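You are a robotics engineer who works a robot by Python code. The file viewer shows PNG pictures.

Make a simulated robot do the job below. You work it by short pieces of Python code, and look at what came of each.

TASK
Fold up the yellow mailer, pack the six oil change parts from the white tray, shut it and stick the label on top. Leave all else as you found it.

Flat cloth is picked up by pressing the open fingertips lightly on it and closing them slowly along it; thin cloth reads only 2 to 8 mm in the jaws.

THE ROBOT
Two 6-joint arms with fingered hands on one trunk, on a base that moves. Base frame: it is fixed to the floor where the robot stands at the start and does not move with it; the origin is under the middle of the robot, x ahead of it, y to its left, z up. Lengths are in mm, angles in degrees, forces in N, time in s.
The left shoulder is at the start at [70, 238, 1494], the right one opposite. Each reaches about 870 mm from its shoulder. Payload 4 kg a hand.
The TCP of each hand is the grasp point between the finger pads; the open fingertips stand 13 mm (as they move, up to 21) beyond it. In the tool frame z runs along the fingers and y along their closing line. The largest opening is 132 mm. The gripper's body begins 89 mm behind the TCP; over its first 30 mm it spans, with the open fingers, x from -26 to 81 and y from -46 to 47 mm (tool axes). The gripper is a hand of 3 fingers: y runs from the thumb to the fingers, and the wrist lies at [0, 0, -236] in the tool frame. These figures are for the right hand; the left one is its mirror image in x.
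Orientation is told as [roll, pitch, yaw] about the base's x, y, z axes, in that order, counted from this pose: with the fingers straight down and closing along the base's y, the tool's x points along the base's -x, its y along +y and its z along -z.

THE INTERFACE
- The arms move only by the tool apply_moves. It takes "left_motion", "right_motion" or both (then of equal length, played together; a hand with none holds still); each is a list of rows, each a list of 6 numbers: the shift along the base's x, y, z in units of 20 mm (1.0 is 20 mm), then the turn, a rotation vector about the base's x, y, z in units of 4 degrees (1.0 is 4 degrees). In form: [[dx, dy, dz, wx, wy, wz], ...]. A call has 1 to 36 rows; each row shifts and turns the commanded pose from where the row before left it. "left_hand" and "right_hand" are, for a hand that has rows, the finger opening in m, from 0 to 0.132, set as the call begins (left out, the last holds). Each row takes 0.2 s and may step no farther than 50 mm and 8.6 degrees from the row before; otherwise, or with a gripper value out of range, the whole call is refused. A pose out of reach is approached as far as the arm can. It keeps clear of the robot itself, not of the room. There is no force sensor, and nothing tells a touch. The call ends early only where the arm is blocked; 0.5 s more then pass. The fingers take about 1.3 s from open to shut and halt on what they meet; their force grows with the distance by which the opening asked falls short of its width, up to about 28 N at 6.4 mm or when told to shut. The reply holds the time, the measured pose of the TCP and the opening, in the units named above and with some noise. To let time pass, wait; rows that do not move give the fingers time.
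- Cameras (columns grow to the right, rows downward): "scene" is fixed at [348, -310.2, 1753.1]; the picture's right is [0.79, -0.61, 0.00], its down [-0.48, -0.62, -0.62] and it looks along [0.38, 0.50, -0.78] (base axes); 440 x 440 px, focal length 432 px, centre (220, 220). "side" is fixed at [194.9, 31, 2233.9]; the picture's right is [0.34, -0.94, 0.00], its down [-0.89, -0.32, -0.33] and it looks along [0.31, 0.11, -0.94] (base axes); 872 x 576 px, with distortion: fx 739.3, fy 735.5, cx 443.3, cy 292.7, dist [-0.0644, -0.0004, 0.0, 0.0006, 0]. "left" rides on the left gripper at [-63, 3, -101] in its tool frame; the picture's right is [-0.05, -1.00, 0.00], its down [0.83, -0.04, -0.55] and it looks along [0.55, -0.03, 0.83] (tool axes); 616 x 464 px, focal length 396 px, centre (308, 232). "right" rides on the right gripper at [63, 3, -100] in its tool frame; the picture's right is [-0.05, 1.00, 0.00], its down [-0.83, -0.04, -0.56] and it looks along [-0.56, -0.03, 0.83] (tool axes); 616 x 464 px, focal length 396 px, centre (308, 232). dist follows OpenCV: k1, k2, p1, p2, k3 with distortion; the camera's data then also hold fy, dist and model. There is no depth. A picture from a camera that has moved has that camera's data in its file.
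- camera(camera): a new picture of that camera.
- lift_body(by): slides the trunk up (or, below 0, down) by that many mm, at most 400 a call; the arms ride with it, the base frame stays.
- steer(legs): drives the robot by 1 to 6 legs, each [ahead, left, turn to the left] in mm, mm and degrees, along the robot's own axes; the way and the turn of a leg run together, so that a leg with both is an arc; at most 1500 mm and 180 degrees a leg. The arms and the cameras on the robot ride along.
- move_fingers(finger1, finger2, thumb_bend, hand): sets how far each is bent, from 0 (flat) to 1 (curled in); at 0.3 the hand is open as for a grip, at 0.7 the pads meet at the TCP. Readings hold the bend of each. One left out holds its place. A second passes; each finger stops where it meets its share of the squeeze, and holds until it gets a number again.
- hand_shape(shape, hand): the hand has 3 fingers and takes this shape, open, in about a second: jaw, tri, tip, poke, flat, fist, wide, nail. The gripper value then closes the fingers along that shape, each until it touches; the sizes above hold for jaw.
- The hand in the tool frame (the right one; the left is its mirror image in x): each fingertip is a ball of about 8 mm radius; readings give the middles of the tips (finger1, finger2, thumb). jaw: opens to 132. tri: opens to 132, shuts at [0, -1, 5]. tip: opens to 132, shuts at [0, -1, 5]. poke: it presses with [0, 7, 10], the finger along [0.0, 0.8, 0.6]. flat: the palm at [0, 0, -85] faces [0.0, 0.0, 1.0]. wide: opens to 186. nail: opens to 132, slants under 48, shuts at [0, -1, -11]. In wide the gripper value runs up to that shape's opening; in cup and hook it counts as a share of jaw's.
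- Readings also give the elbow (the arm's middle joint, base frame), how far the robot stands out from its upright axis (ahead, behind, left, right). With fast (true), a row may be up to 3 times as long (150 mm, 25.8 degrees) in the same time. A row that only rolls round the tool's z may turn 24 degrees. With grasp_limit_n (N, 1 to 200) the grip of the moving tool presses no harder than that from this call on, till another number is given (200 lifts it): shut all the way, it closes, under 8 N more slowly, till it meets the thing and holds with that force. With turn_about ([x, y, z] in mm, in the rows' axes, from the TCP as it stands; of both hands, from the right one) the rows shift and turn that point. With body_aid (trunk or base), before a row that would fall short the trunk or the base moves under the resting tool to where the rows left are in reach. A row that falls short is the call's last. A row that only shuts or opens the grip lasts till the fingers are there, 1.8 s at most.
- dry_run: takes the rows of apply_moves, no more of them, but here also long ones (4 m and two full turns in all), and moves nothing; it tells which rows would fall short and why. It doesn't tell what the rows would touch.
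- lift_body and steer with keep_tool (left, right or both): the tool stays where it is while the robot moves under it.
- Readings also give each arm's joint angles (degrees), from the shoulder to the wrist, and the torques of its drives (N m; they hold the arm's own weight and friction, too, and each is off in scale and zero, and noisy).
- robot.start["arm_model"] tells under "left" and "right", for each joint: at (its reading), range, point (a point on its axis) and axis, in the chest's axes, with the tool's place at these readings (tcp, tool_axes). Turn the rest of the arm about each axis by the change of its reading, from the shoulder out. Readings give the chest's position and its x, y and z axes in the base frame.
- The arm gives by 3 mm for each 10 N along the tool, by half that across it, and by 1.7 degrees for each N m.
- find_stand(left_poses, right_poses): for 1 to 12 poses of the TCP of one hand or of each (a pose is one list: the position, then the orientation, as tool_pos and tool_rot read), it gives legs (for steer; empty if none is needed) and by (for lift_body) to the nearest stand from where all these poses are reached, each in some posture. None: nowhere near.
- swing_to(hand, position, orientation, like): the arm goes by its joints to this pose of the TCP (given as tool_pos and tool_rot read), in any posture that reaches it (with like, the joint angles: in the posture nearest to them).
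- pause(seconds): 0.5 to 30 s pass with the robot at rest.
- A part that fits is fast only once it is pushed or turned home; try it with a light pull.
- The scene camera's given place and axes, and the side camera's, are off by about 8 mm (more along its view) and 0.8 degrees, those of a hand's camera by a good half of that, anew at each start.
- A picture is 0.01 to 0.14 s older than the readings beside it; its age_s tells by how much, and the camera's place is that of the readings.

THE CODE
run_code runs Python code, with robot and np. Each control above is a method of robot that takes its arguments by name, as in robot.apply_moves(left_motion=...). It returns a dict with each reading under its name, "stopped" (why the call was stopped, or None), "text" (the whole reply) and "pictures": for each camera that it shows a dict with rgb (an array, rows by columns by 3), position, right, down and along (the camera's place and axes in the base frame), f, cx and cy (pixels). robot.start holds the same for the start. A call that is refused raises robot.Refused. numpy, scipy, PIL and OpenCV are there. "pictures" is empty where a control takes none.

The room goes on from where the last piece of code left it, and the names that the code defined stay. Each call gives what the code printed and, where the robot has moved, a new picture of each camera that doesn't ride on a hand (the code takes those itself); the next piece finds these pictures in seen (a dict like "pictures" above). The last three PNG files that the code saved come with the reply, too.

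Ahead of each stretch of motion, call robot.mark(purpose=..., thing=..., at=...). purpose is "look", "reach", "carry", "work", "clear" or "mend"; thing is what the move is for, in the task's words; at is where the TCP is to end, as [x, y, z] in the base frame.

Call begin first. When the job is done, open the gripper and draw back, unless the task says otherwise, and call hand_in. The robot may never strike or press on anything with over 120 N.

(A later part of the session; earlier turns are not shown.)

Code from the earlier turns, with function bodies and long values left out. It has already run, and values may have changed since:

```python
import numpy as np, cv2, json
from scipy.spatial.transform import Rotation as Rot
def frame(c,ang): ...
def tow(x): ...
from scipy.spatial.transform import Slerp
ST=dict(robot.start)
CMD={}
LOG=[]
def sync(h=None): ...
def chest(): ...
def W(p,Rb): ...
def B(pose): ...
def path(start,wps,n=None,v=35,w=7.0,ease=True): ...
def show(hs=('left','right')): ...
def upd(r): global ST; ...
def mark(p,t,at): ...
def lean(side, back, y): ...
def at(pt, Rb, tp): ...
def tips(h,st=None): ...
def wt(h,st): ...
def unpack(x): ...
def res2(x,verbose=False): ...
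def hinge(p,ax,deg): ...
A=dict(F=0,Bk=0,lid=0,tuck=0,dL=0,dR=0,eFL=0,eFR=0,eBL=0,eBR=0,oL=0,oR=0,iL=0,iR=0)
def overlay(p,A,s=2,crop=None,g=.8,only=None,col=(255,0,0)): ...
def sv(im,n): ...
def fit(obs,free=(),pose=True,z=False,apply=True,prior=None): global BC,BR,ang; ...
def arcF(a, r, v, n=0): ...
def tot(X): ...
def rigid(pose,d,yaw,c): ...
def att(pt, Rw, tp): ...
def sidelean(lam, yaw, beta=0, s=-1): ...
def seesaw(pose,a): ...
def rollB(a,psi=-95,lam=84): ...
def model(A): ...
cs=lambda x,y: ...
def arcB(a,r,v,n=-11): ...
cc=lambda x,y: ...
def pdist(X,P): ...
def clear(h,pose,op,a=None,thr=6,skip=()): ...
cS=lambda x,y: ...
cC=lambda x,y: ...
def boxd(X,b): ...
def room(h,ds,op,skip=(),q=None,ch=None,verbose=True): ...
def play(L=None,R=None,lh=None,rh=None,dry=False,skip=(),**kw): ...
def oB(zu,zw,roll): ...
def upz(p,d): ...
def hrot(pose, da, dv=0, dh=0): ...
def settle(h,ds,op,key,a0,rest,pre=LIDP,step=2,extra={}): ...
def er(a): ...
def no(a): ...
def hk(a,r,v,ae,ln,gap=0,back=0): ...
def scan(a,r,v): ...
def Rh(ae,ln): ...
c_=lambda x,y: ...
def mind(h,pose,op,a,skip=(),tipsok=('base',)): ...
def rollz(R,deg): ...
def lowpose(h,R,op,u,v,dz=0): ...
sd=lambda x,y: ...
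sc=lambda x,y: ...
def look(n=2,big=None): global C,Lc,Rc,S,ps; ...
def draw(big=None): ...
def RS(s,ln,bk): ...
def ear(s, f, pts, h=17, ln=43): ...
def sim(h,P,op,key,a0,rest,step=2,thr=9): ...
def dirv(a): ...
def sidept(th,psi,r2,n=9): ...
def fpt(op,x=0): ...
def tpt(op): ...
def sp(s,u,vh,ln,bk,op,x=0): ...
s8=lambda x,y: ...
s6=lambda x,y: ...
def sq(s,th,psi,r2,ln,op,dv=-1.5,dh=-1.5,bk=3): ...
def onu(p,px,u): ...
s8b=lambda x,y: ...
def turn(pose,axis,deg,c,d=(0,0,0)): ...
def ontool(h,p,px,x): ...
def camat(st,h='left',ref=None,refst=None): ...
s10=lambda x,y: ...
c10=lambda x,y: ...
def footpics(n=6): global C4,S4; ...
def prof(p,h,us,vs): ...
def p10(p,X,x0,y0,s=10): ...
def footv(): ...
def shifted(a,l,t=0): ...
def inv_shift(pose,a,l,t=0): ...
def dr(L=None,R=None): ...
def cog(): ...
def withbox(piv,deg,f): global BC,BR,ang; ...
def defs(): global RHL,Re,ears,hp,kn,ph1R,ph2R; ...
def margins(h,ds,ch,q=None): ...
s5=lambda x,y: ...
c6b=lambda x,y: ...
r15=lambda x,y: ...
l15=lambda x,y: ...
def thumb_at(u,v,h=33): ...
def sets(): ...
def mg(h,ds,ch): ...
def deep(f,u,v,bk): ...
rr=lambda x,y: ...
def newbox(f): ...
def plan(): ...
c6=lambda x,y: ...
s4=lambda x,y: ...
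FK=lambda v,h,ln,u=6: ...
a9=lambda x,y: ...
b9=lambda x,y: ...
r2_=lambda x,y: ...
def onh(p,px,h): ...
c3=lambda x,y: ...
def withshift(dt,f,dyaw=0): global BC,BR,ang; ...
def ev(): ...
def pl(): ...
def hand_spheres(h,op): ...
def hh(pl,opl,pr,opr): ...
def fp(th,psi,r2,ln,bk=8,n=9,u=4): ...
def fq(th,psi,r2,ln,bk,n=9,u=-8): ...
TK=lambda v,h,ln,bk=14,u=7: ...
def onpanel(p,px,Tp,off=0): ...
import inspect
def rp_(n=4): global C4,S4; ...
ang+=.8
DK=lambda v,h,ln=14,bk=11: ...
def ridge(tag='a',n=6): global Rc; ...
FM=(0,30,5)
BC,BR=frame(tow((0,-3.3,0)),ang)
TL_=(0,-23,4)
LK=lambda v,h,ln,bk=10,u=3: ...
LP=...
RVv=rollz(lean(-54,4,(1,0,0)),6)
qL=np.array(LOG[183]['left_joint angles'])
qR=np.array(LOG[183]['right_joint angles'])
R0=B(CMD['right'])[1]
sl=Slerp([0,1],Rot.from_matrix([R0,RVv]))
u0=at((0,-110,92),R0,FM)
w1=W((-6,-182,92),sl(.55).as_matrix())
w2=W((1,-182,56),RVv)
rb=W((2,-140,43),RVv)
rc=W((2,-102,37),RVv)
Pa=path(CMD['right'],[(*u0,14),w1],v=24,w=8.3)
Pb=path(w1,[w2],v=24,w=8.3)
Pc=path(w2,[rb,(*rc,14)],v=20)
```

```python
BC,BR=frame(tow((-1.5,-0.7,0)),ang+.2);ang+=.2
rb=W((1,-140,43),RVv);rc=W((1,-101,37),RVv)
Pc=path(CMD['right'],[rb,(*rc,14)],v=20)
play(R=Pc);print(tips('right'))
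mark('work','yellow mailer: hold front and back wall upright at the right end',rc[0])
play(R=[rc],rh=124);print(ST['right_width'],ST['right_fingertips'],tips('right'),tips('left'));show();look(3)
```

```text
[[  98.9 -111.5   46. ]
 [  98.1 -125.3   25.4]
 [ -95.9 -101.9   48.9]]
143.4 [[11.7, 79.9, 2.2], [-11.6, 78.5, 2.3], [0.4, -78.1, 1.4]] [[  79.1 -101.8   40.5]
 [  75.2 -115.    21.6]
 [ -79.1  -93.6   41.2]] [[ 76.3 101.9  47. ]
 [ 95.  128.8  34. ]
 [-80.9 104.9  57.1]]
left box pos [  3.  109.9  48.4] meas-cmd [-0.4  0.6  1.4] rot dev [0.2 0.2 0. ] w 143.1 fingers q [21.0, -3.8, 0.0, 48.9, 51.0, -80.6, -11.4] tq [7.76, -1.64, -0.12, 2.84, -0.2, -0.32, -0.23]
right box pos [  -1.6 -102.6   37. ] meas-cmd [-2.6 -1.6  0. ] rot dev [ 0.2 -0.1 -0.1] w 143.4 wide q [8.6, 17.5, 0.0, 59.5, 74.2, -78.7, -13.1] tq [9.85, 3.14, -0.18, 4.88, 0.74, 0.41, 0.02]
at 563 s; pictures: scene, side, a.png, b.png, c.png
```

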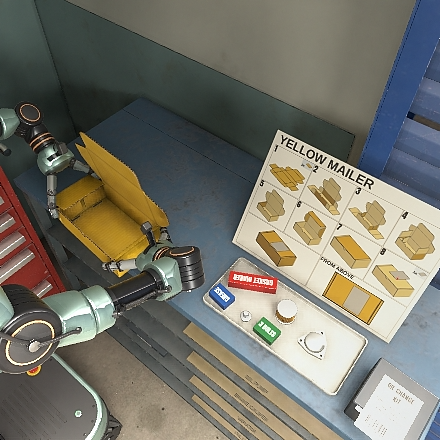

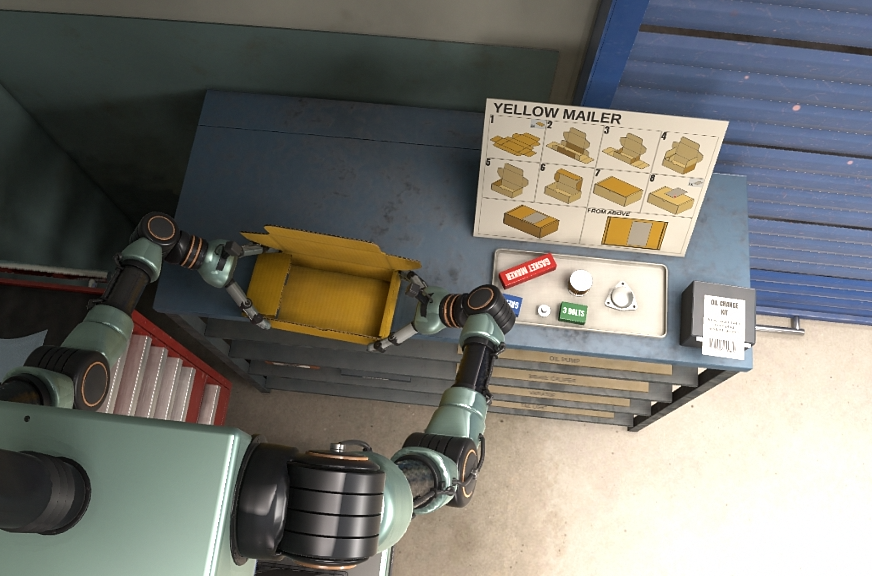

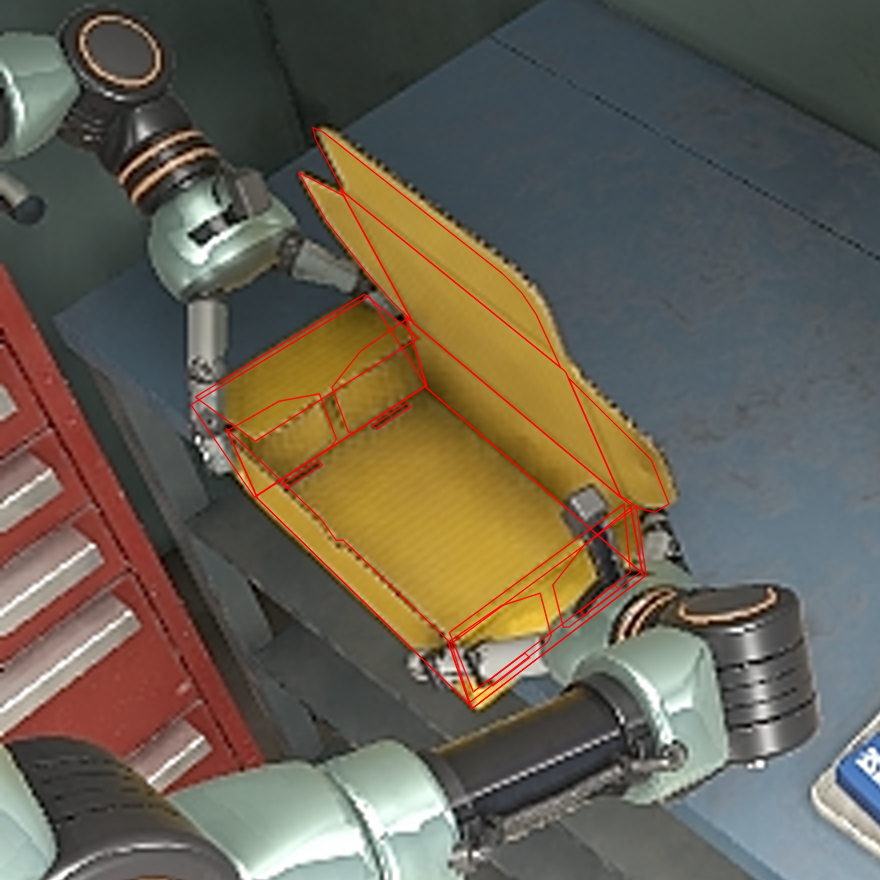

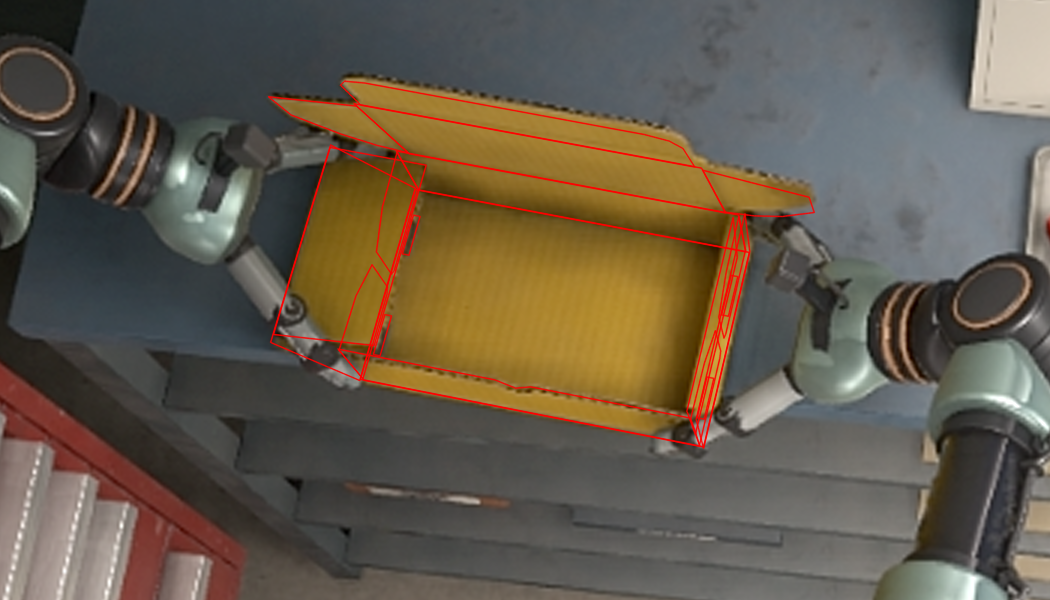

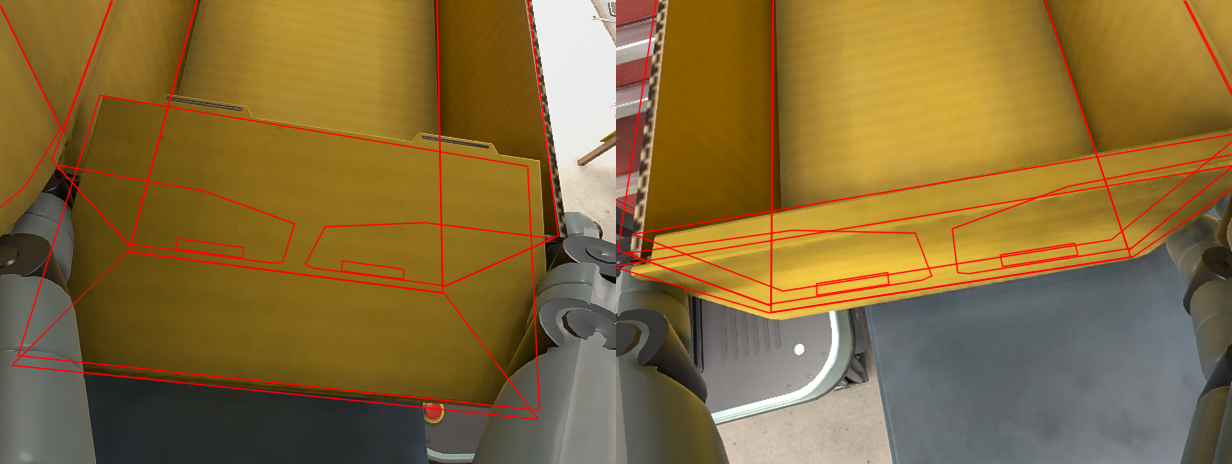

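```python
r=upd(robot.move_fingers(finger2=0.1,hand='right'));print(ST['right_fingertips'])
pl_,Rl_=B(CMD['left']);lo=W(pl_-80*Rl_[:,2],Rl_);print(B(lo)[0])
mark('clear','yellow mailer: left end',lo[0])
play(L=[CMD['left']]*3+path(CMD['left'],[lo],v=20),lh=178);print(ST['left_width'],tips('right'));show();A.update(oL=50,iL=110);look(3)
```

```text
[[11.7, 79.9, 2.2], [-11.4, 95.4, -7.2], [0.4, -78.1, 1.4]]
[  3.3 174.   94. ]
177.2 [[  80.  -100.3   41.2]
 [  93.4 -122.1   25.4]
 [ -74.1  -91.3   39.9]]
left box pos [  5.3 173.9  92.9] meas-cmd [ 2.  -0.2 -1.1] rot dev [ 0.1  0.  -0.1] w 177.2 wide q [18.5, 3.0, 0.0, 61.6, 56.2, -89.9, -5.8] tq [10.69, 0.61, -0.11, 5.55, 0.73, -0.28, -0.05]
right box pos [   0.5 -101.2   37.5] meas-cmd [-0.5 -0.2  0.5] rot dev [ 0.2 -0.1 -0.2] w 139.9 fingers q [8.6, 17.3, 0.0, 59.6, 74.1, -78.5, -12.9] tq [8.09, 5.04, -0.17, 4.75, 0.41, -0.02, 0.03]
at 566 s; pictures: scene, side, a.png, b.png, c.png
```

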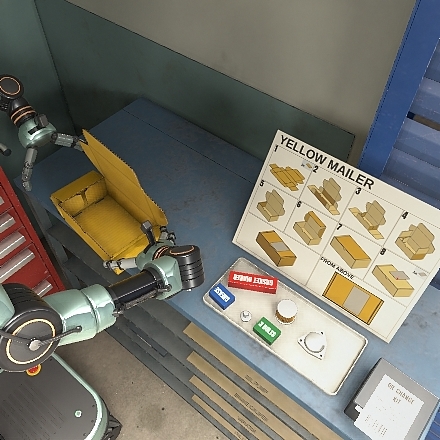

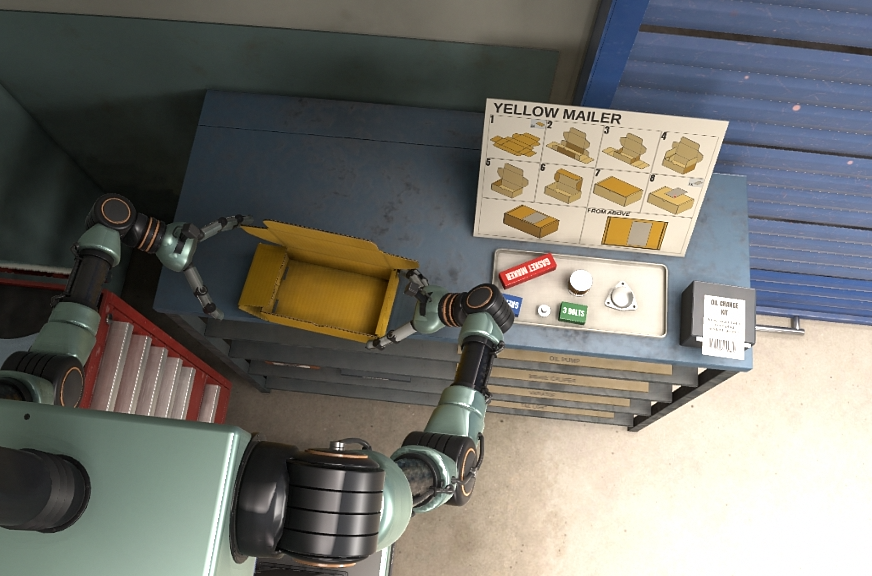

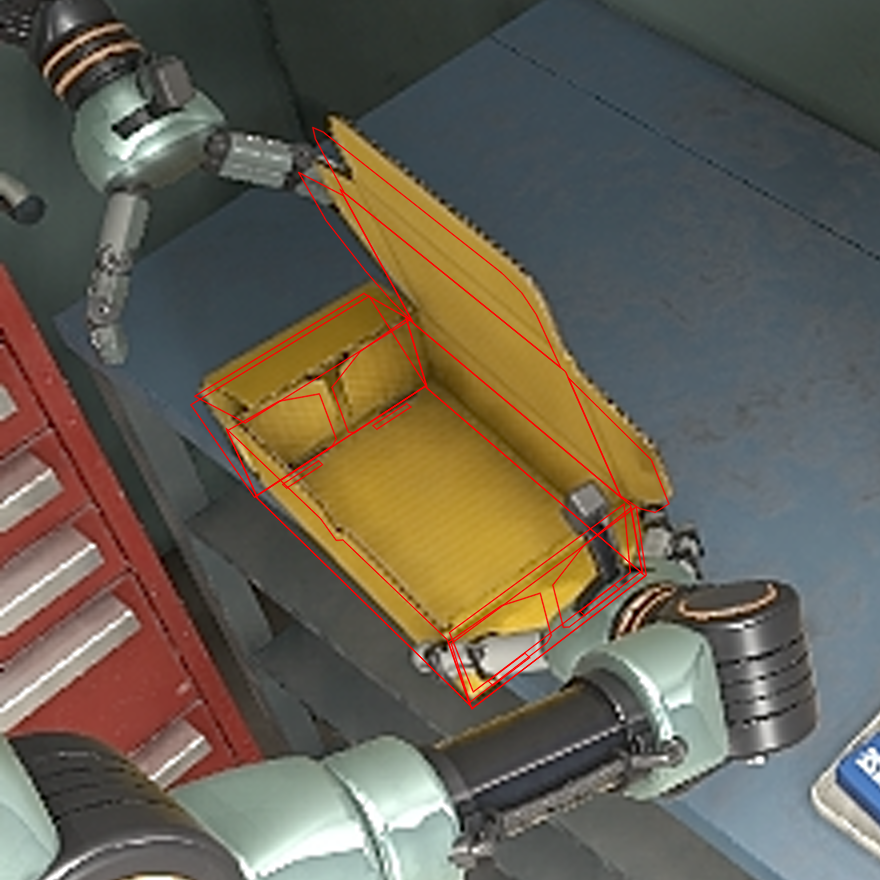

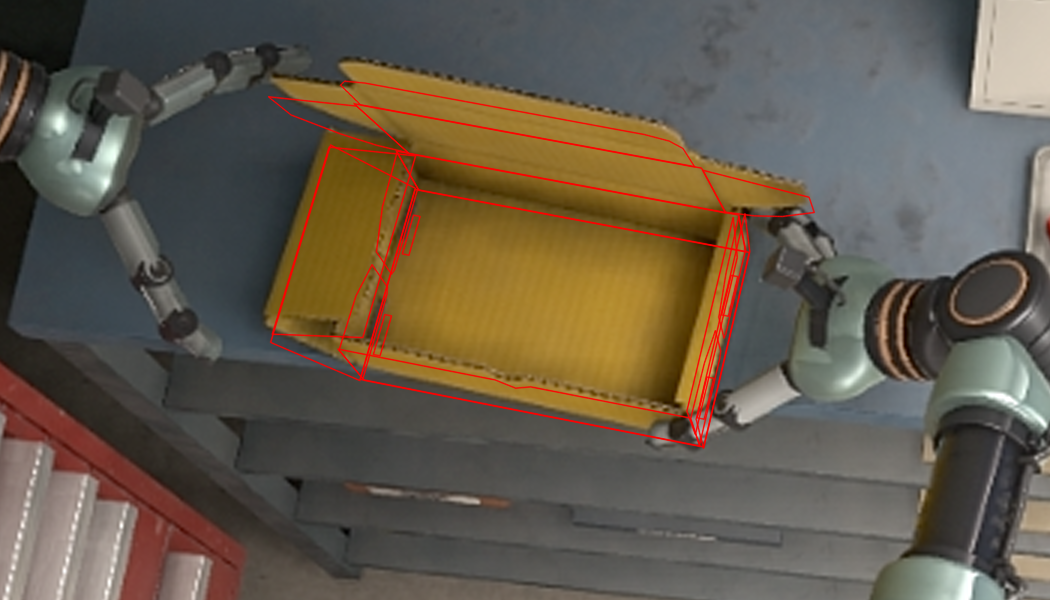

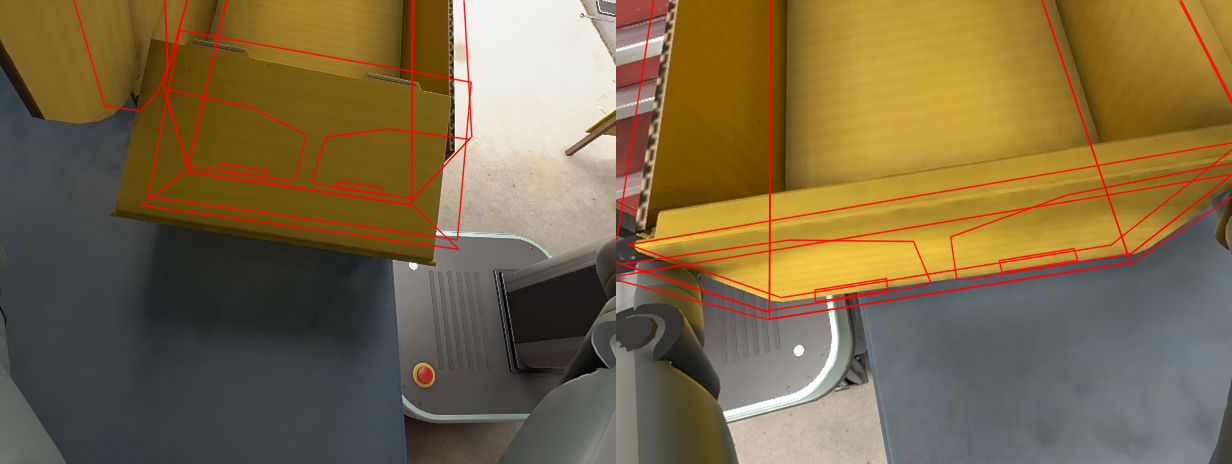

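```python
mark('reach','yellow mailer: left side wall',CMD['left'][0])
r=upd(robot.steer(legs=[[55,-175,0]],keep_tool='both'));print(r['text'][:200],r.get('stopped'));show();sync()
print(ST['robot x, y, heading'],tot(np.r_[ST['robot x, y, heading'][:2],0]),tips('right'))
BC,BR=frame(tow((6,6,0)),ang-1.0);ang-=1.0;look(4)
```

```text
time_s: 570.5
left_tool_pos: [517.9, 552.3, 976.6]
left_tool_rot: [-8.8, -53.4, -70.5]
left_width: 177.2
left_shape: wide
left_bend: [0.08, 0.07, 0.0]
left_fingertips: [[-11.4, 96.7, -9.5], [11.5, 96. None
left box pos [  5.7 179.9  94. ] meas-cmd [2.4 5.8 0. ] rot dev [0.1 0.1 0.2] w 177.2 wide q [11.5, 24.3, 0.0, 63.0, 75.5, -95.4, -14.1] tq [8.73, 5.55, -0.14, 5.29, 0.61, -0.38, -0.02]
right box pos [  0.  -95.5  38.2] meas-cmd [-1.   5.5  1.2] rot dev [0.1 0.1 0. ] w 139.5 fingers q [-4.4, -3.4, 0.0, 78.9, 53.0, -73.4, -3.3] tq [6.04, -1.64, -0.23, 5.24, 0.59, -0.01, -0.02]
[156.6, 204.0, 14.3] [-539.  -104.1 -882.6] [[  79.5  -94.3   41.8]
 [  93.  -116.    25.9]
 [ -74.6  -86.    40.7]]
at 571 s; pictures: scene, side, a.png, b.png, c.png
```

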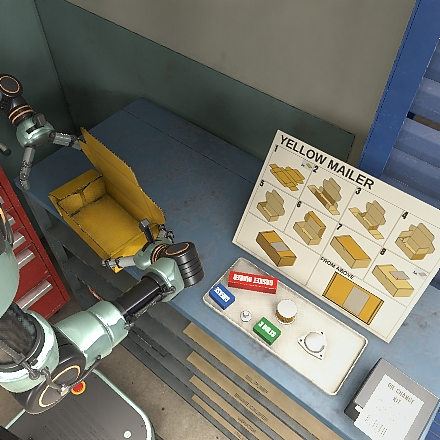

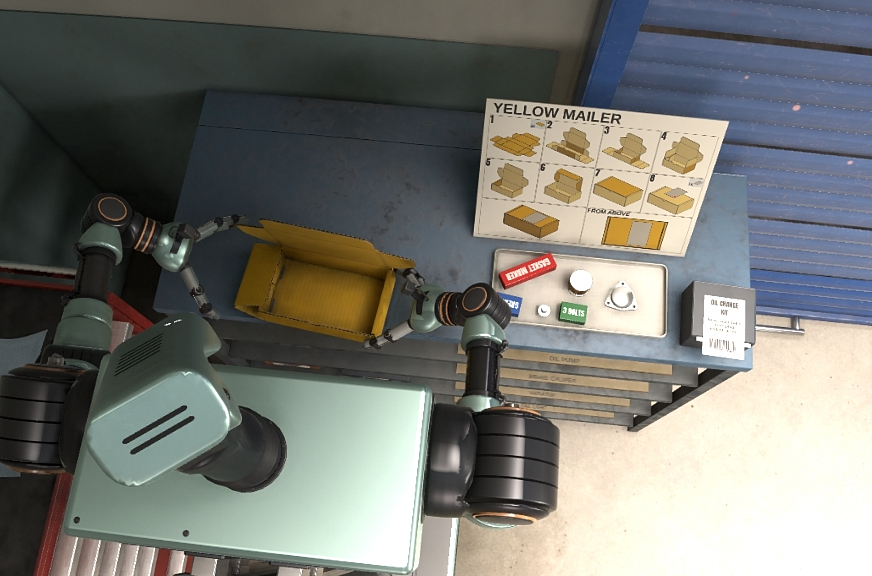

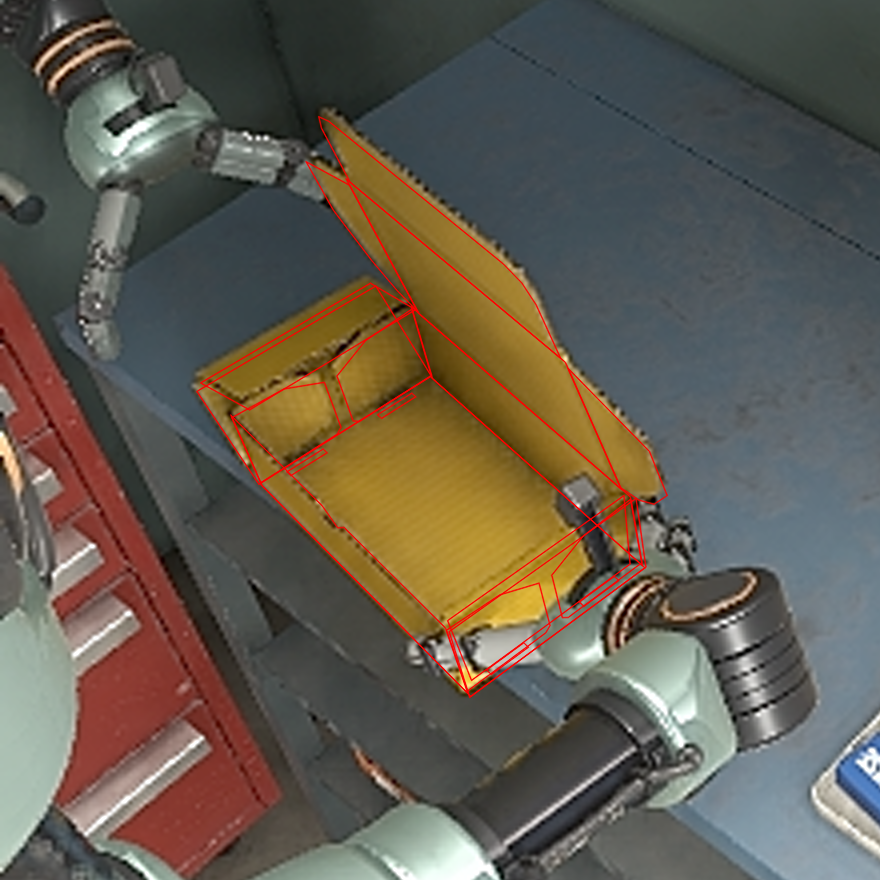

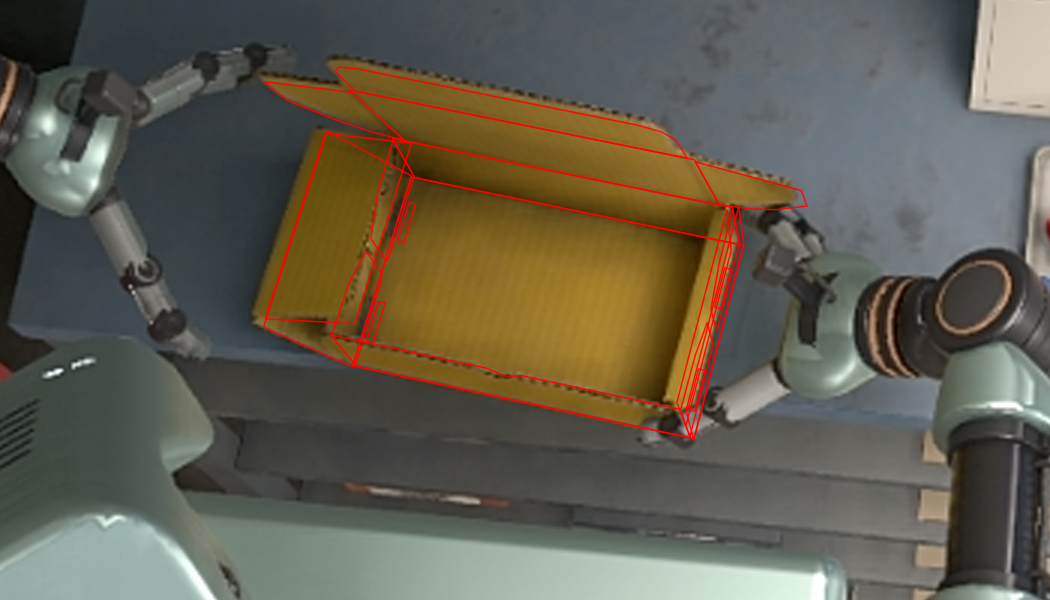

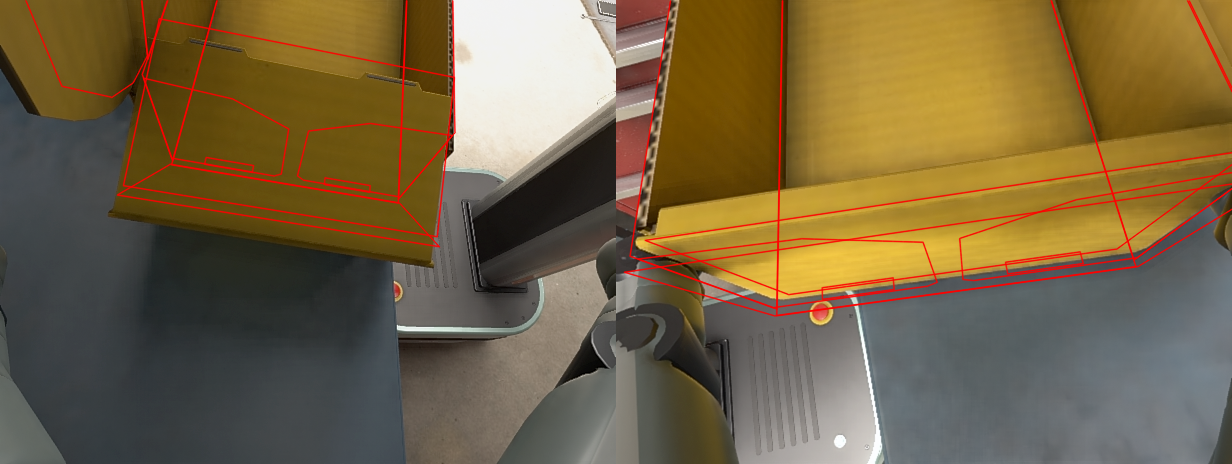

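```python
BC,BR=frame(tow((0.5,7,0)),ang+.3);ang+=.3;A.update(oL=50,iL=109,F=91,Bk=90.5,oR=90);draw()
print(tips('right'),B(CMD['left'])[0])
R0=B(CMD['left'])[1];L0=LK(188,46,60,8);sl=Slerp([0,1],Rot.from_matrix([R0,B(L0)[1]]))
w1=W((-3,188,92),sl(.4).as_matrix())
Pa=path(CMD['left'],[w1,L0],v=22,w=8.3)
print(len(Pa),[clear('left',d,max(28,178-24*(i+1)),thr=9) for i,d in enumerate(Pa)],margins('left',Pa,chest()))
L1=LK(158,37,60,8)
Pb=path(L0,[LK(170,36,60,8),L1],v=12)
print([clear('left',d,28,thr=6) for d in Pb])
Pc=[turn(L1,(1,0,0),t,(0,113.5,-0.5)) for t in(5,12,19,26,33,38,41)]
for d,t in zip(Pc,(5,12,19,26,33,38,41)):
    p,R=B(d);print((p+R@np.array(TL_)).round(),(p+R@np.array((-12,22,5))).round(),clear('left',d,28,{'oL':50+t},thr=6))
play(L=Pa+Pb+Pc,dry=True,lh=28)
```

```text
[[  74.2 -106.4   41.8]
 [  88.  -128.    25.9]
 [ -80.  -100.    40.7]] [ -2.9 166.9  94. ]
14 [[], ['dL:Atip 4'], ['dL:Atip -1'], [], [], [], [], [], [], [], [], [], [], []] [np.float64(19.7), np.float64(20.1), np.float64(20.5), np.float64(20.7), np.float64(20.9), np.float64(21.0), np.float64(21.3), np.float64(21.5), np.float64(21.6), np.float64(21.6), np.float64(21.5), np.float64(21.3), np.float64(21.0), np.float64(20.9)]
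[[], ['iL:Atip 1'], ['oL:Ttip 4', 'iL:Atip -4'], ['oL:Ttip -0', 'iL:Atip -5']]
[  3. 155.  41.] [-14. 128.  75.] ['oL:Ttip -0', 'iL:Atip -5']
[  3. 149.  45.] [-14. 119.  76.] ['oL:Ttip -0', 'iL:Atip -5']
[  3. 143.  49.] [-14. 109.  76.] ['oL:Ttip -0', 'iL:Atip -5']
[  3. 137.  53.] [-14. 100.  75.] ['oL:Ttip -0', 'iL:Atip -6']
[  3. 130.  55.] [-14.  91.  73.] ['oL:Ttip -0', 'iL:Atip -6']
[  3. 125.  56.] [-14.  85.  71.] ['eBL:Ttip 5', 'oL:Ttip -1', 'iL:Atip -6']
[  3. 122.  57.] [-14.  81.  69.] ['eFL:Ttip 4', 'eBL:Ttip 2', 'oL:Ttip -1', 'iL:Atip -6']
left room {}
left rows 25 ik err 0.0 margin 14 maxstep 11 end q [   1.    5.    0.   95.   24.  -93. -101.] []
every row is in reach
at 571 s; pictures: scene, side, a.png, b.png, c.png
```

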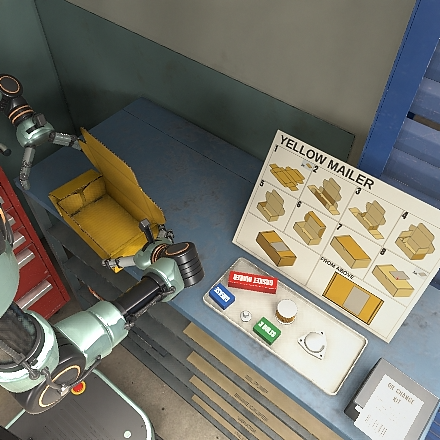

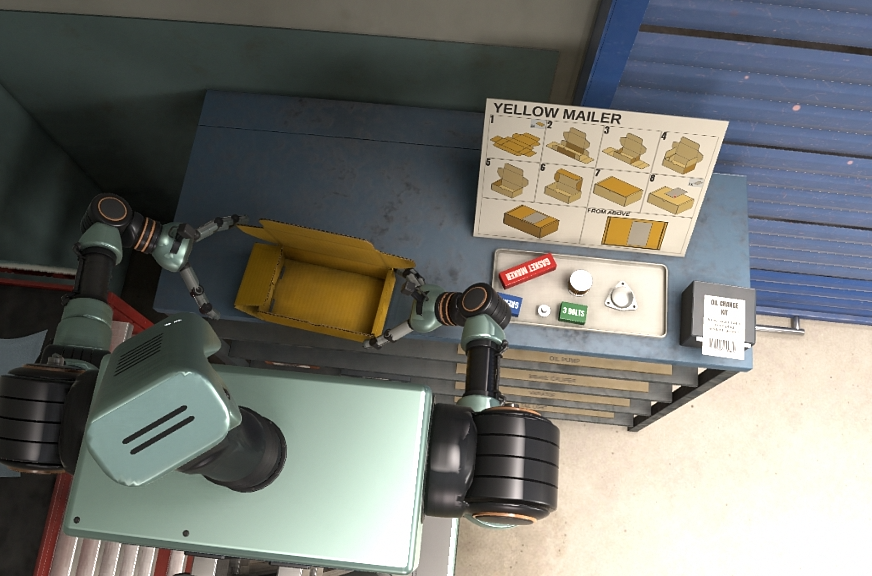

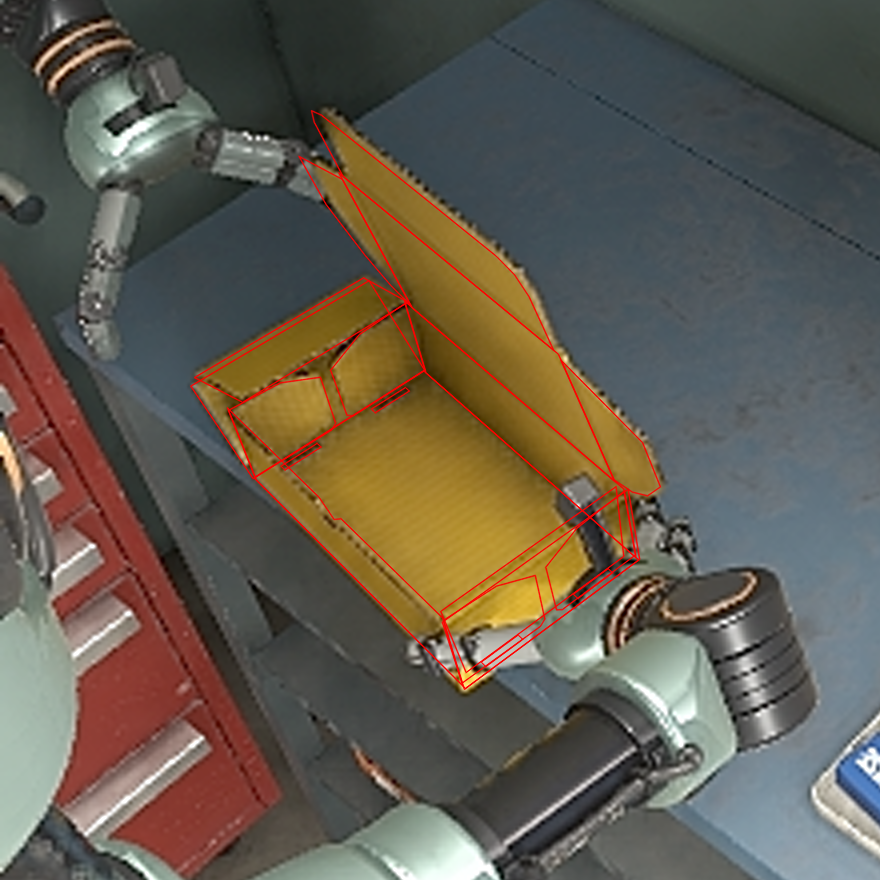

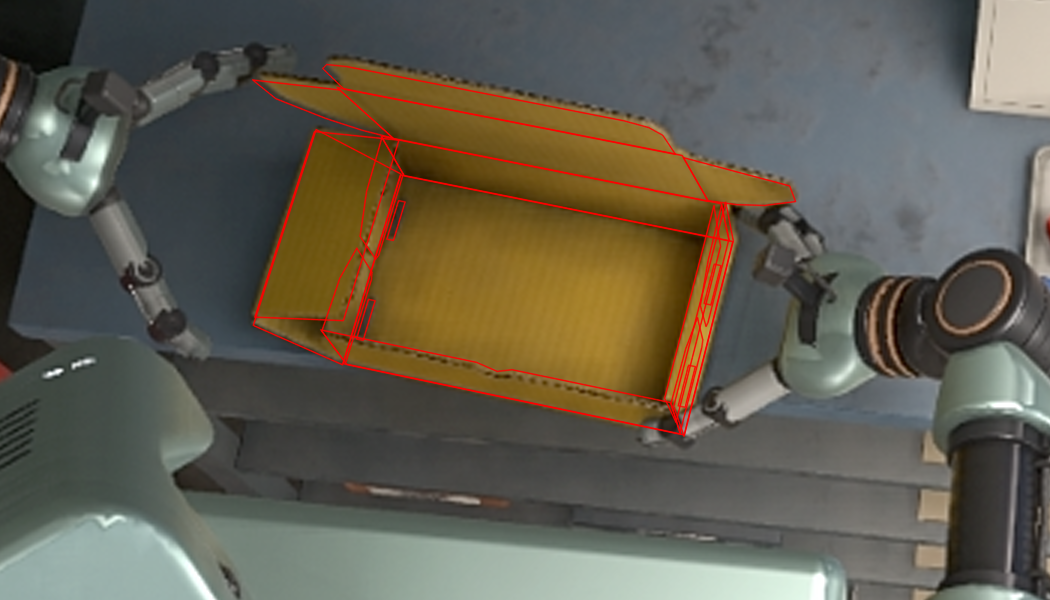

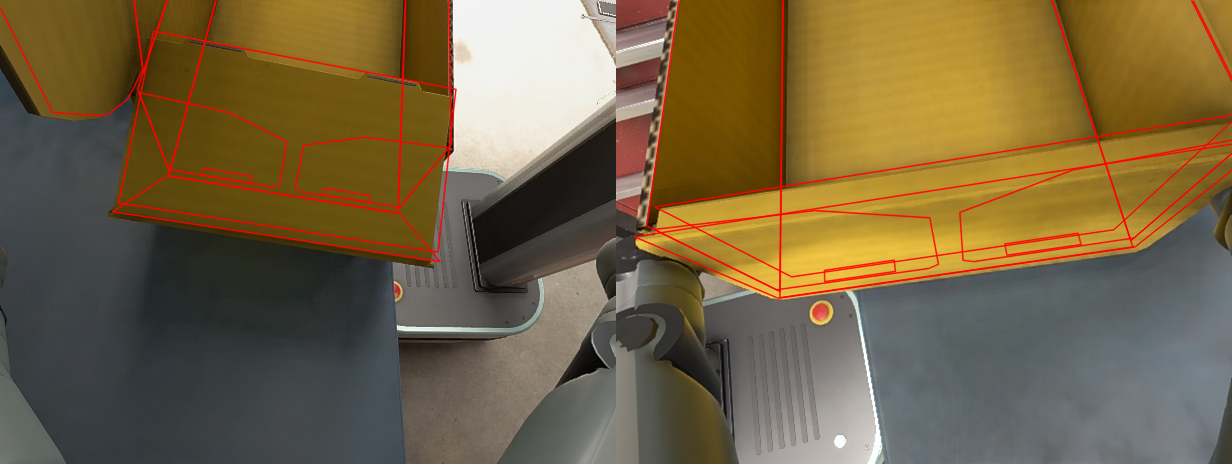

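```python
BC,BR=frame(tow((0,-0.7,0)),ang)
TL_=(0,-26,4)
L0=LK(187,44,63,6);sl=Slerp([0,1],Rot.from_matrix([R0,B(L0)[1]]))
w1=W((-8,192,88),sl(.3).as_matrix())
Pa=path(CMD['left'],[w1,L0],v=22,w=8.3)
c1=[clear('left',d,178 if i<4 else max(34,178-26*(i-3)),thr=7) for i,d in enumerate(Pa)];print(len(Pa),c1)
L1=LK(158.5,37,63,6)
Pb=path(L0,[LK(170,36,63,6),L1],v=12)
print([clear('left',d,34,thr=6) for d in Pb])
if not any(c1) and play(L=Pa+Pb,dry=True,lh=34):
    mark('reach','yellow mailer: left side wall',L1[0])
    play(L=Pa[:4]);play(L=Pa[4:],lh=34);print(ST['left_fingertips'],ST['left_width'],tips('left'));look(2)
```

```text
14 [[], [], [], [], ['dL:Atip -1'], ['dL:Atip 4'], [], [], [], [], [], [], [], []]
[[], [], ['oL:Ttip 4', 'iL:Atip 3'], ['oL:Ttip -0', 'iL:Atip 1']]
at 571 s; pictures: none, as the robot has not moved
```

```python
w1=W((-14,206,86),sl(.35).as_matrix())
Pa=path(CMD['left'],[w1,L0],v=22,w=8.3)
c1=[clear('left',d,178 if i<5 else max(34,178-26*(i-4)),thr=7) for i,d in enumerate(Pa)];print(len(Pa),c1)
if not any(c1) and play(L=Pa+Pb,dry=True,lh=34):
    mark('reach','yellow mailer: left side wall',L1[0])
    play(L=Pa[:5]);play(L=Pa[5:],lh=34);print(ST['left_fingertips'],ST['left_width'],tips('left'));look(2)
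```

```text
14 [[], [], [], [], [], [], [], [], [], [], [], [], [], []]
left room {}
left rows 18 ik err 0.0 margin 18 maxstep 10 end q [  19.   21.    0.   41.   79.  -95. -130.] []
every row is in reach

[[-11.4, 24.8, 4.6], [12.5, 24.9, 5.6], [-0.3, -27.7, 3.7]] 34.4 [[-15.4 162.1  88.2]
 [  8.4 161.1  90.2]
 [  0.4 186.9  43.3]]
at 575 s; pictures: scene, side, a.png, b.png, c.png
```

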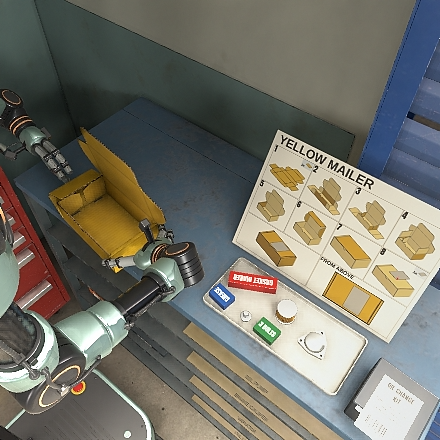

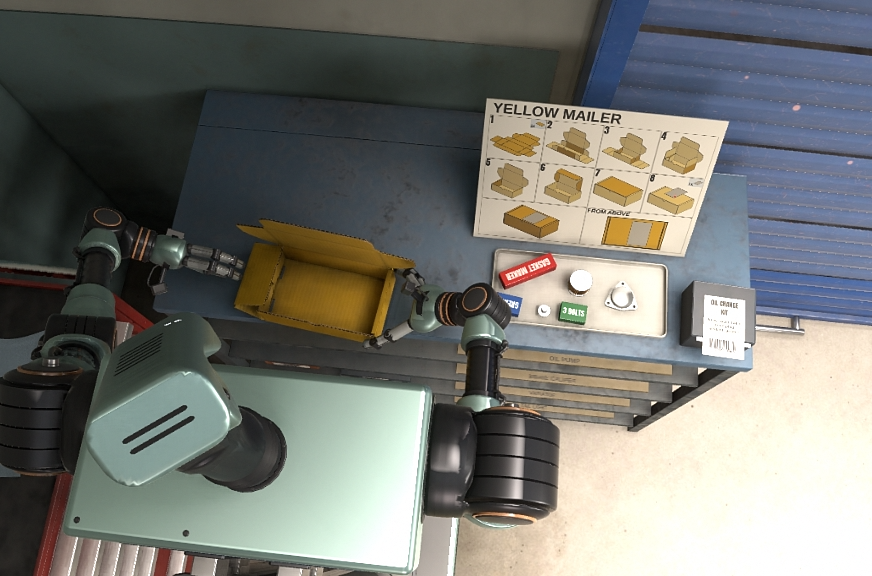

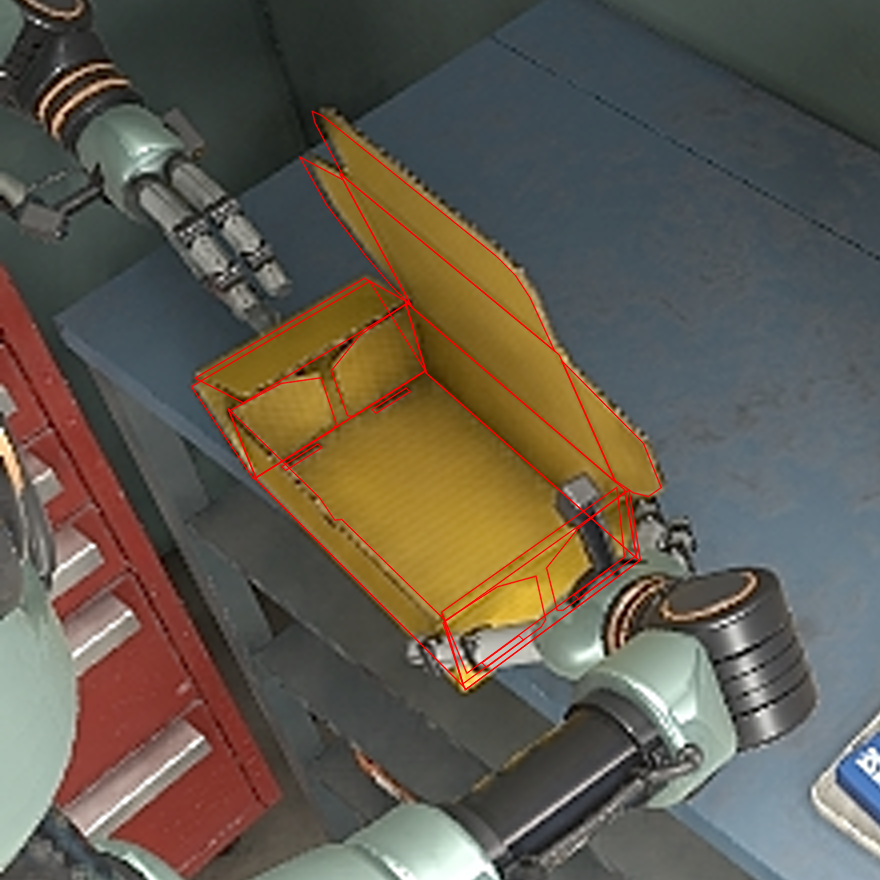

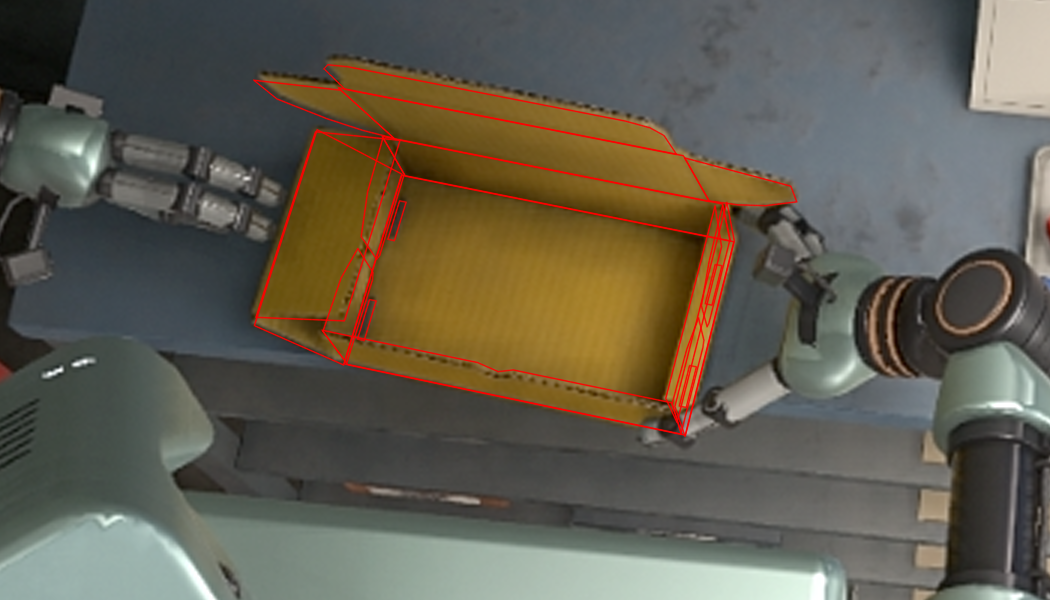

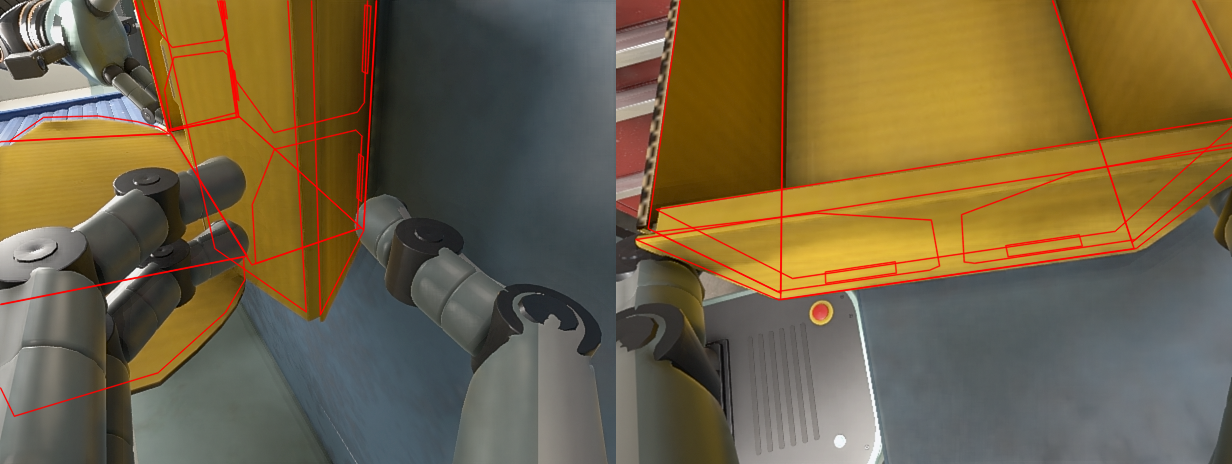

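```python
Pc=[turn(L1,(1,0,0),t,(0,113.5,-0.5)) for t in(4,10,16,22,28,34,39,42)]
p,R=B(Pc[-1]);print(p+R@np.array(TL_),p+R@np.array((-12,25,5)))
mark('work','yellow mailer: raise the left side wall',Pc[-1][0])
play(L=Pb[:-1]+[L1]+Pc);A.update(oL=91,iL=109);print(ST['left_fingertips'],tips('left'),tips('right'));show();look(3)
```

```text
[  3.  121.8  57.5] [-13.6  74.8  73.6]
[[-11.4, 24.8, 4.6], [12.5, 24.9, 5.6], [-0.3, -27.7, 3.7]] [[-14.   72.8  74.4]
 [  9.8  70.7  75.4]
 [  1.8 121.4  57.8]] [[  76.4 -107.    41.6]
 [  90.1 -128.5   25.8]
 [ -77.9 -100.6   40.5]]
left box pos [-0.6 96.8 70.9] meas-cmd [-1.  -2.3  0.5] rot dev [ 0.2 -0.1  0.1] w 35.3 wide q [1.6, 4.7, 0.0, 93.6, 25.7, -94.3, -99.3] tq [6.91, -0.39, -0.14, 6.47, 0.81, -0.09, -0.07]
right box pos [  -3.1 -109.2   38. ] meas-cmd [ 2.1 -1.3 -0.2] rot dev [-0.  -0.1  0. ] w 139.4 fingers q [-4.4, -3.3, 0.0, 78.9, 53.1, -73.4, -3.2] tq [5.83, -2.75, -0.02, 5.32, 0.89, -0.1, -0.07]
at 578 s; pictures: scene, side, a.png, b.png, c.png
```

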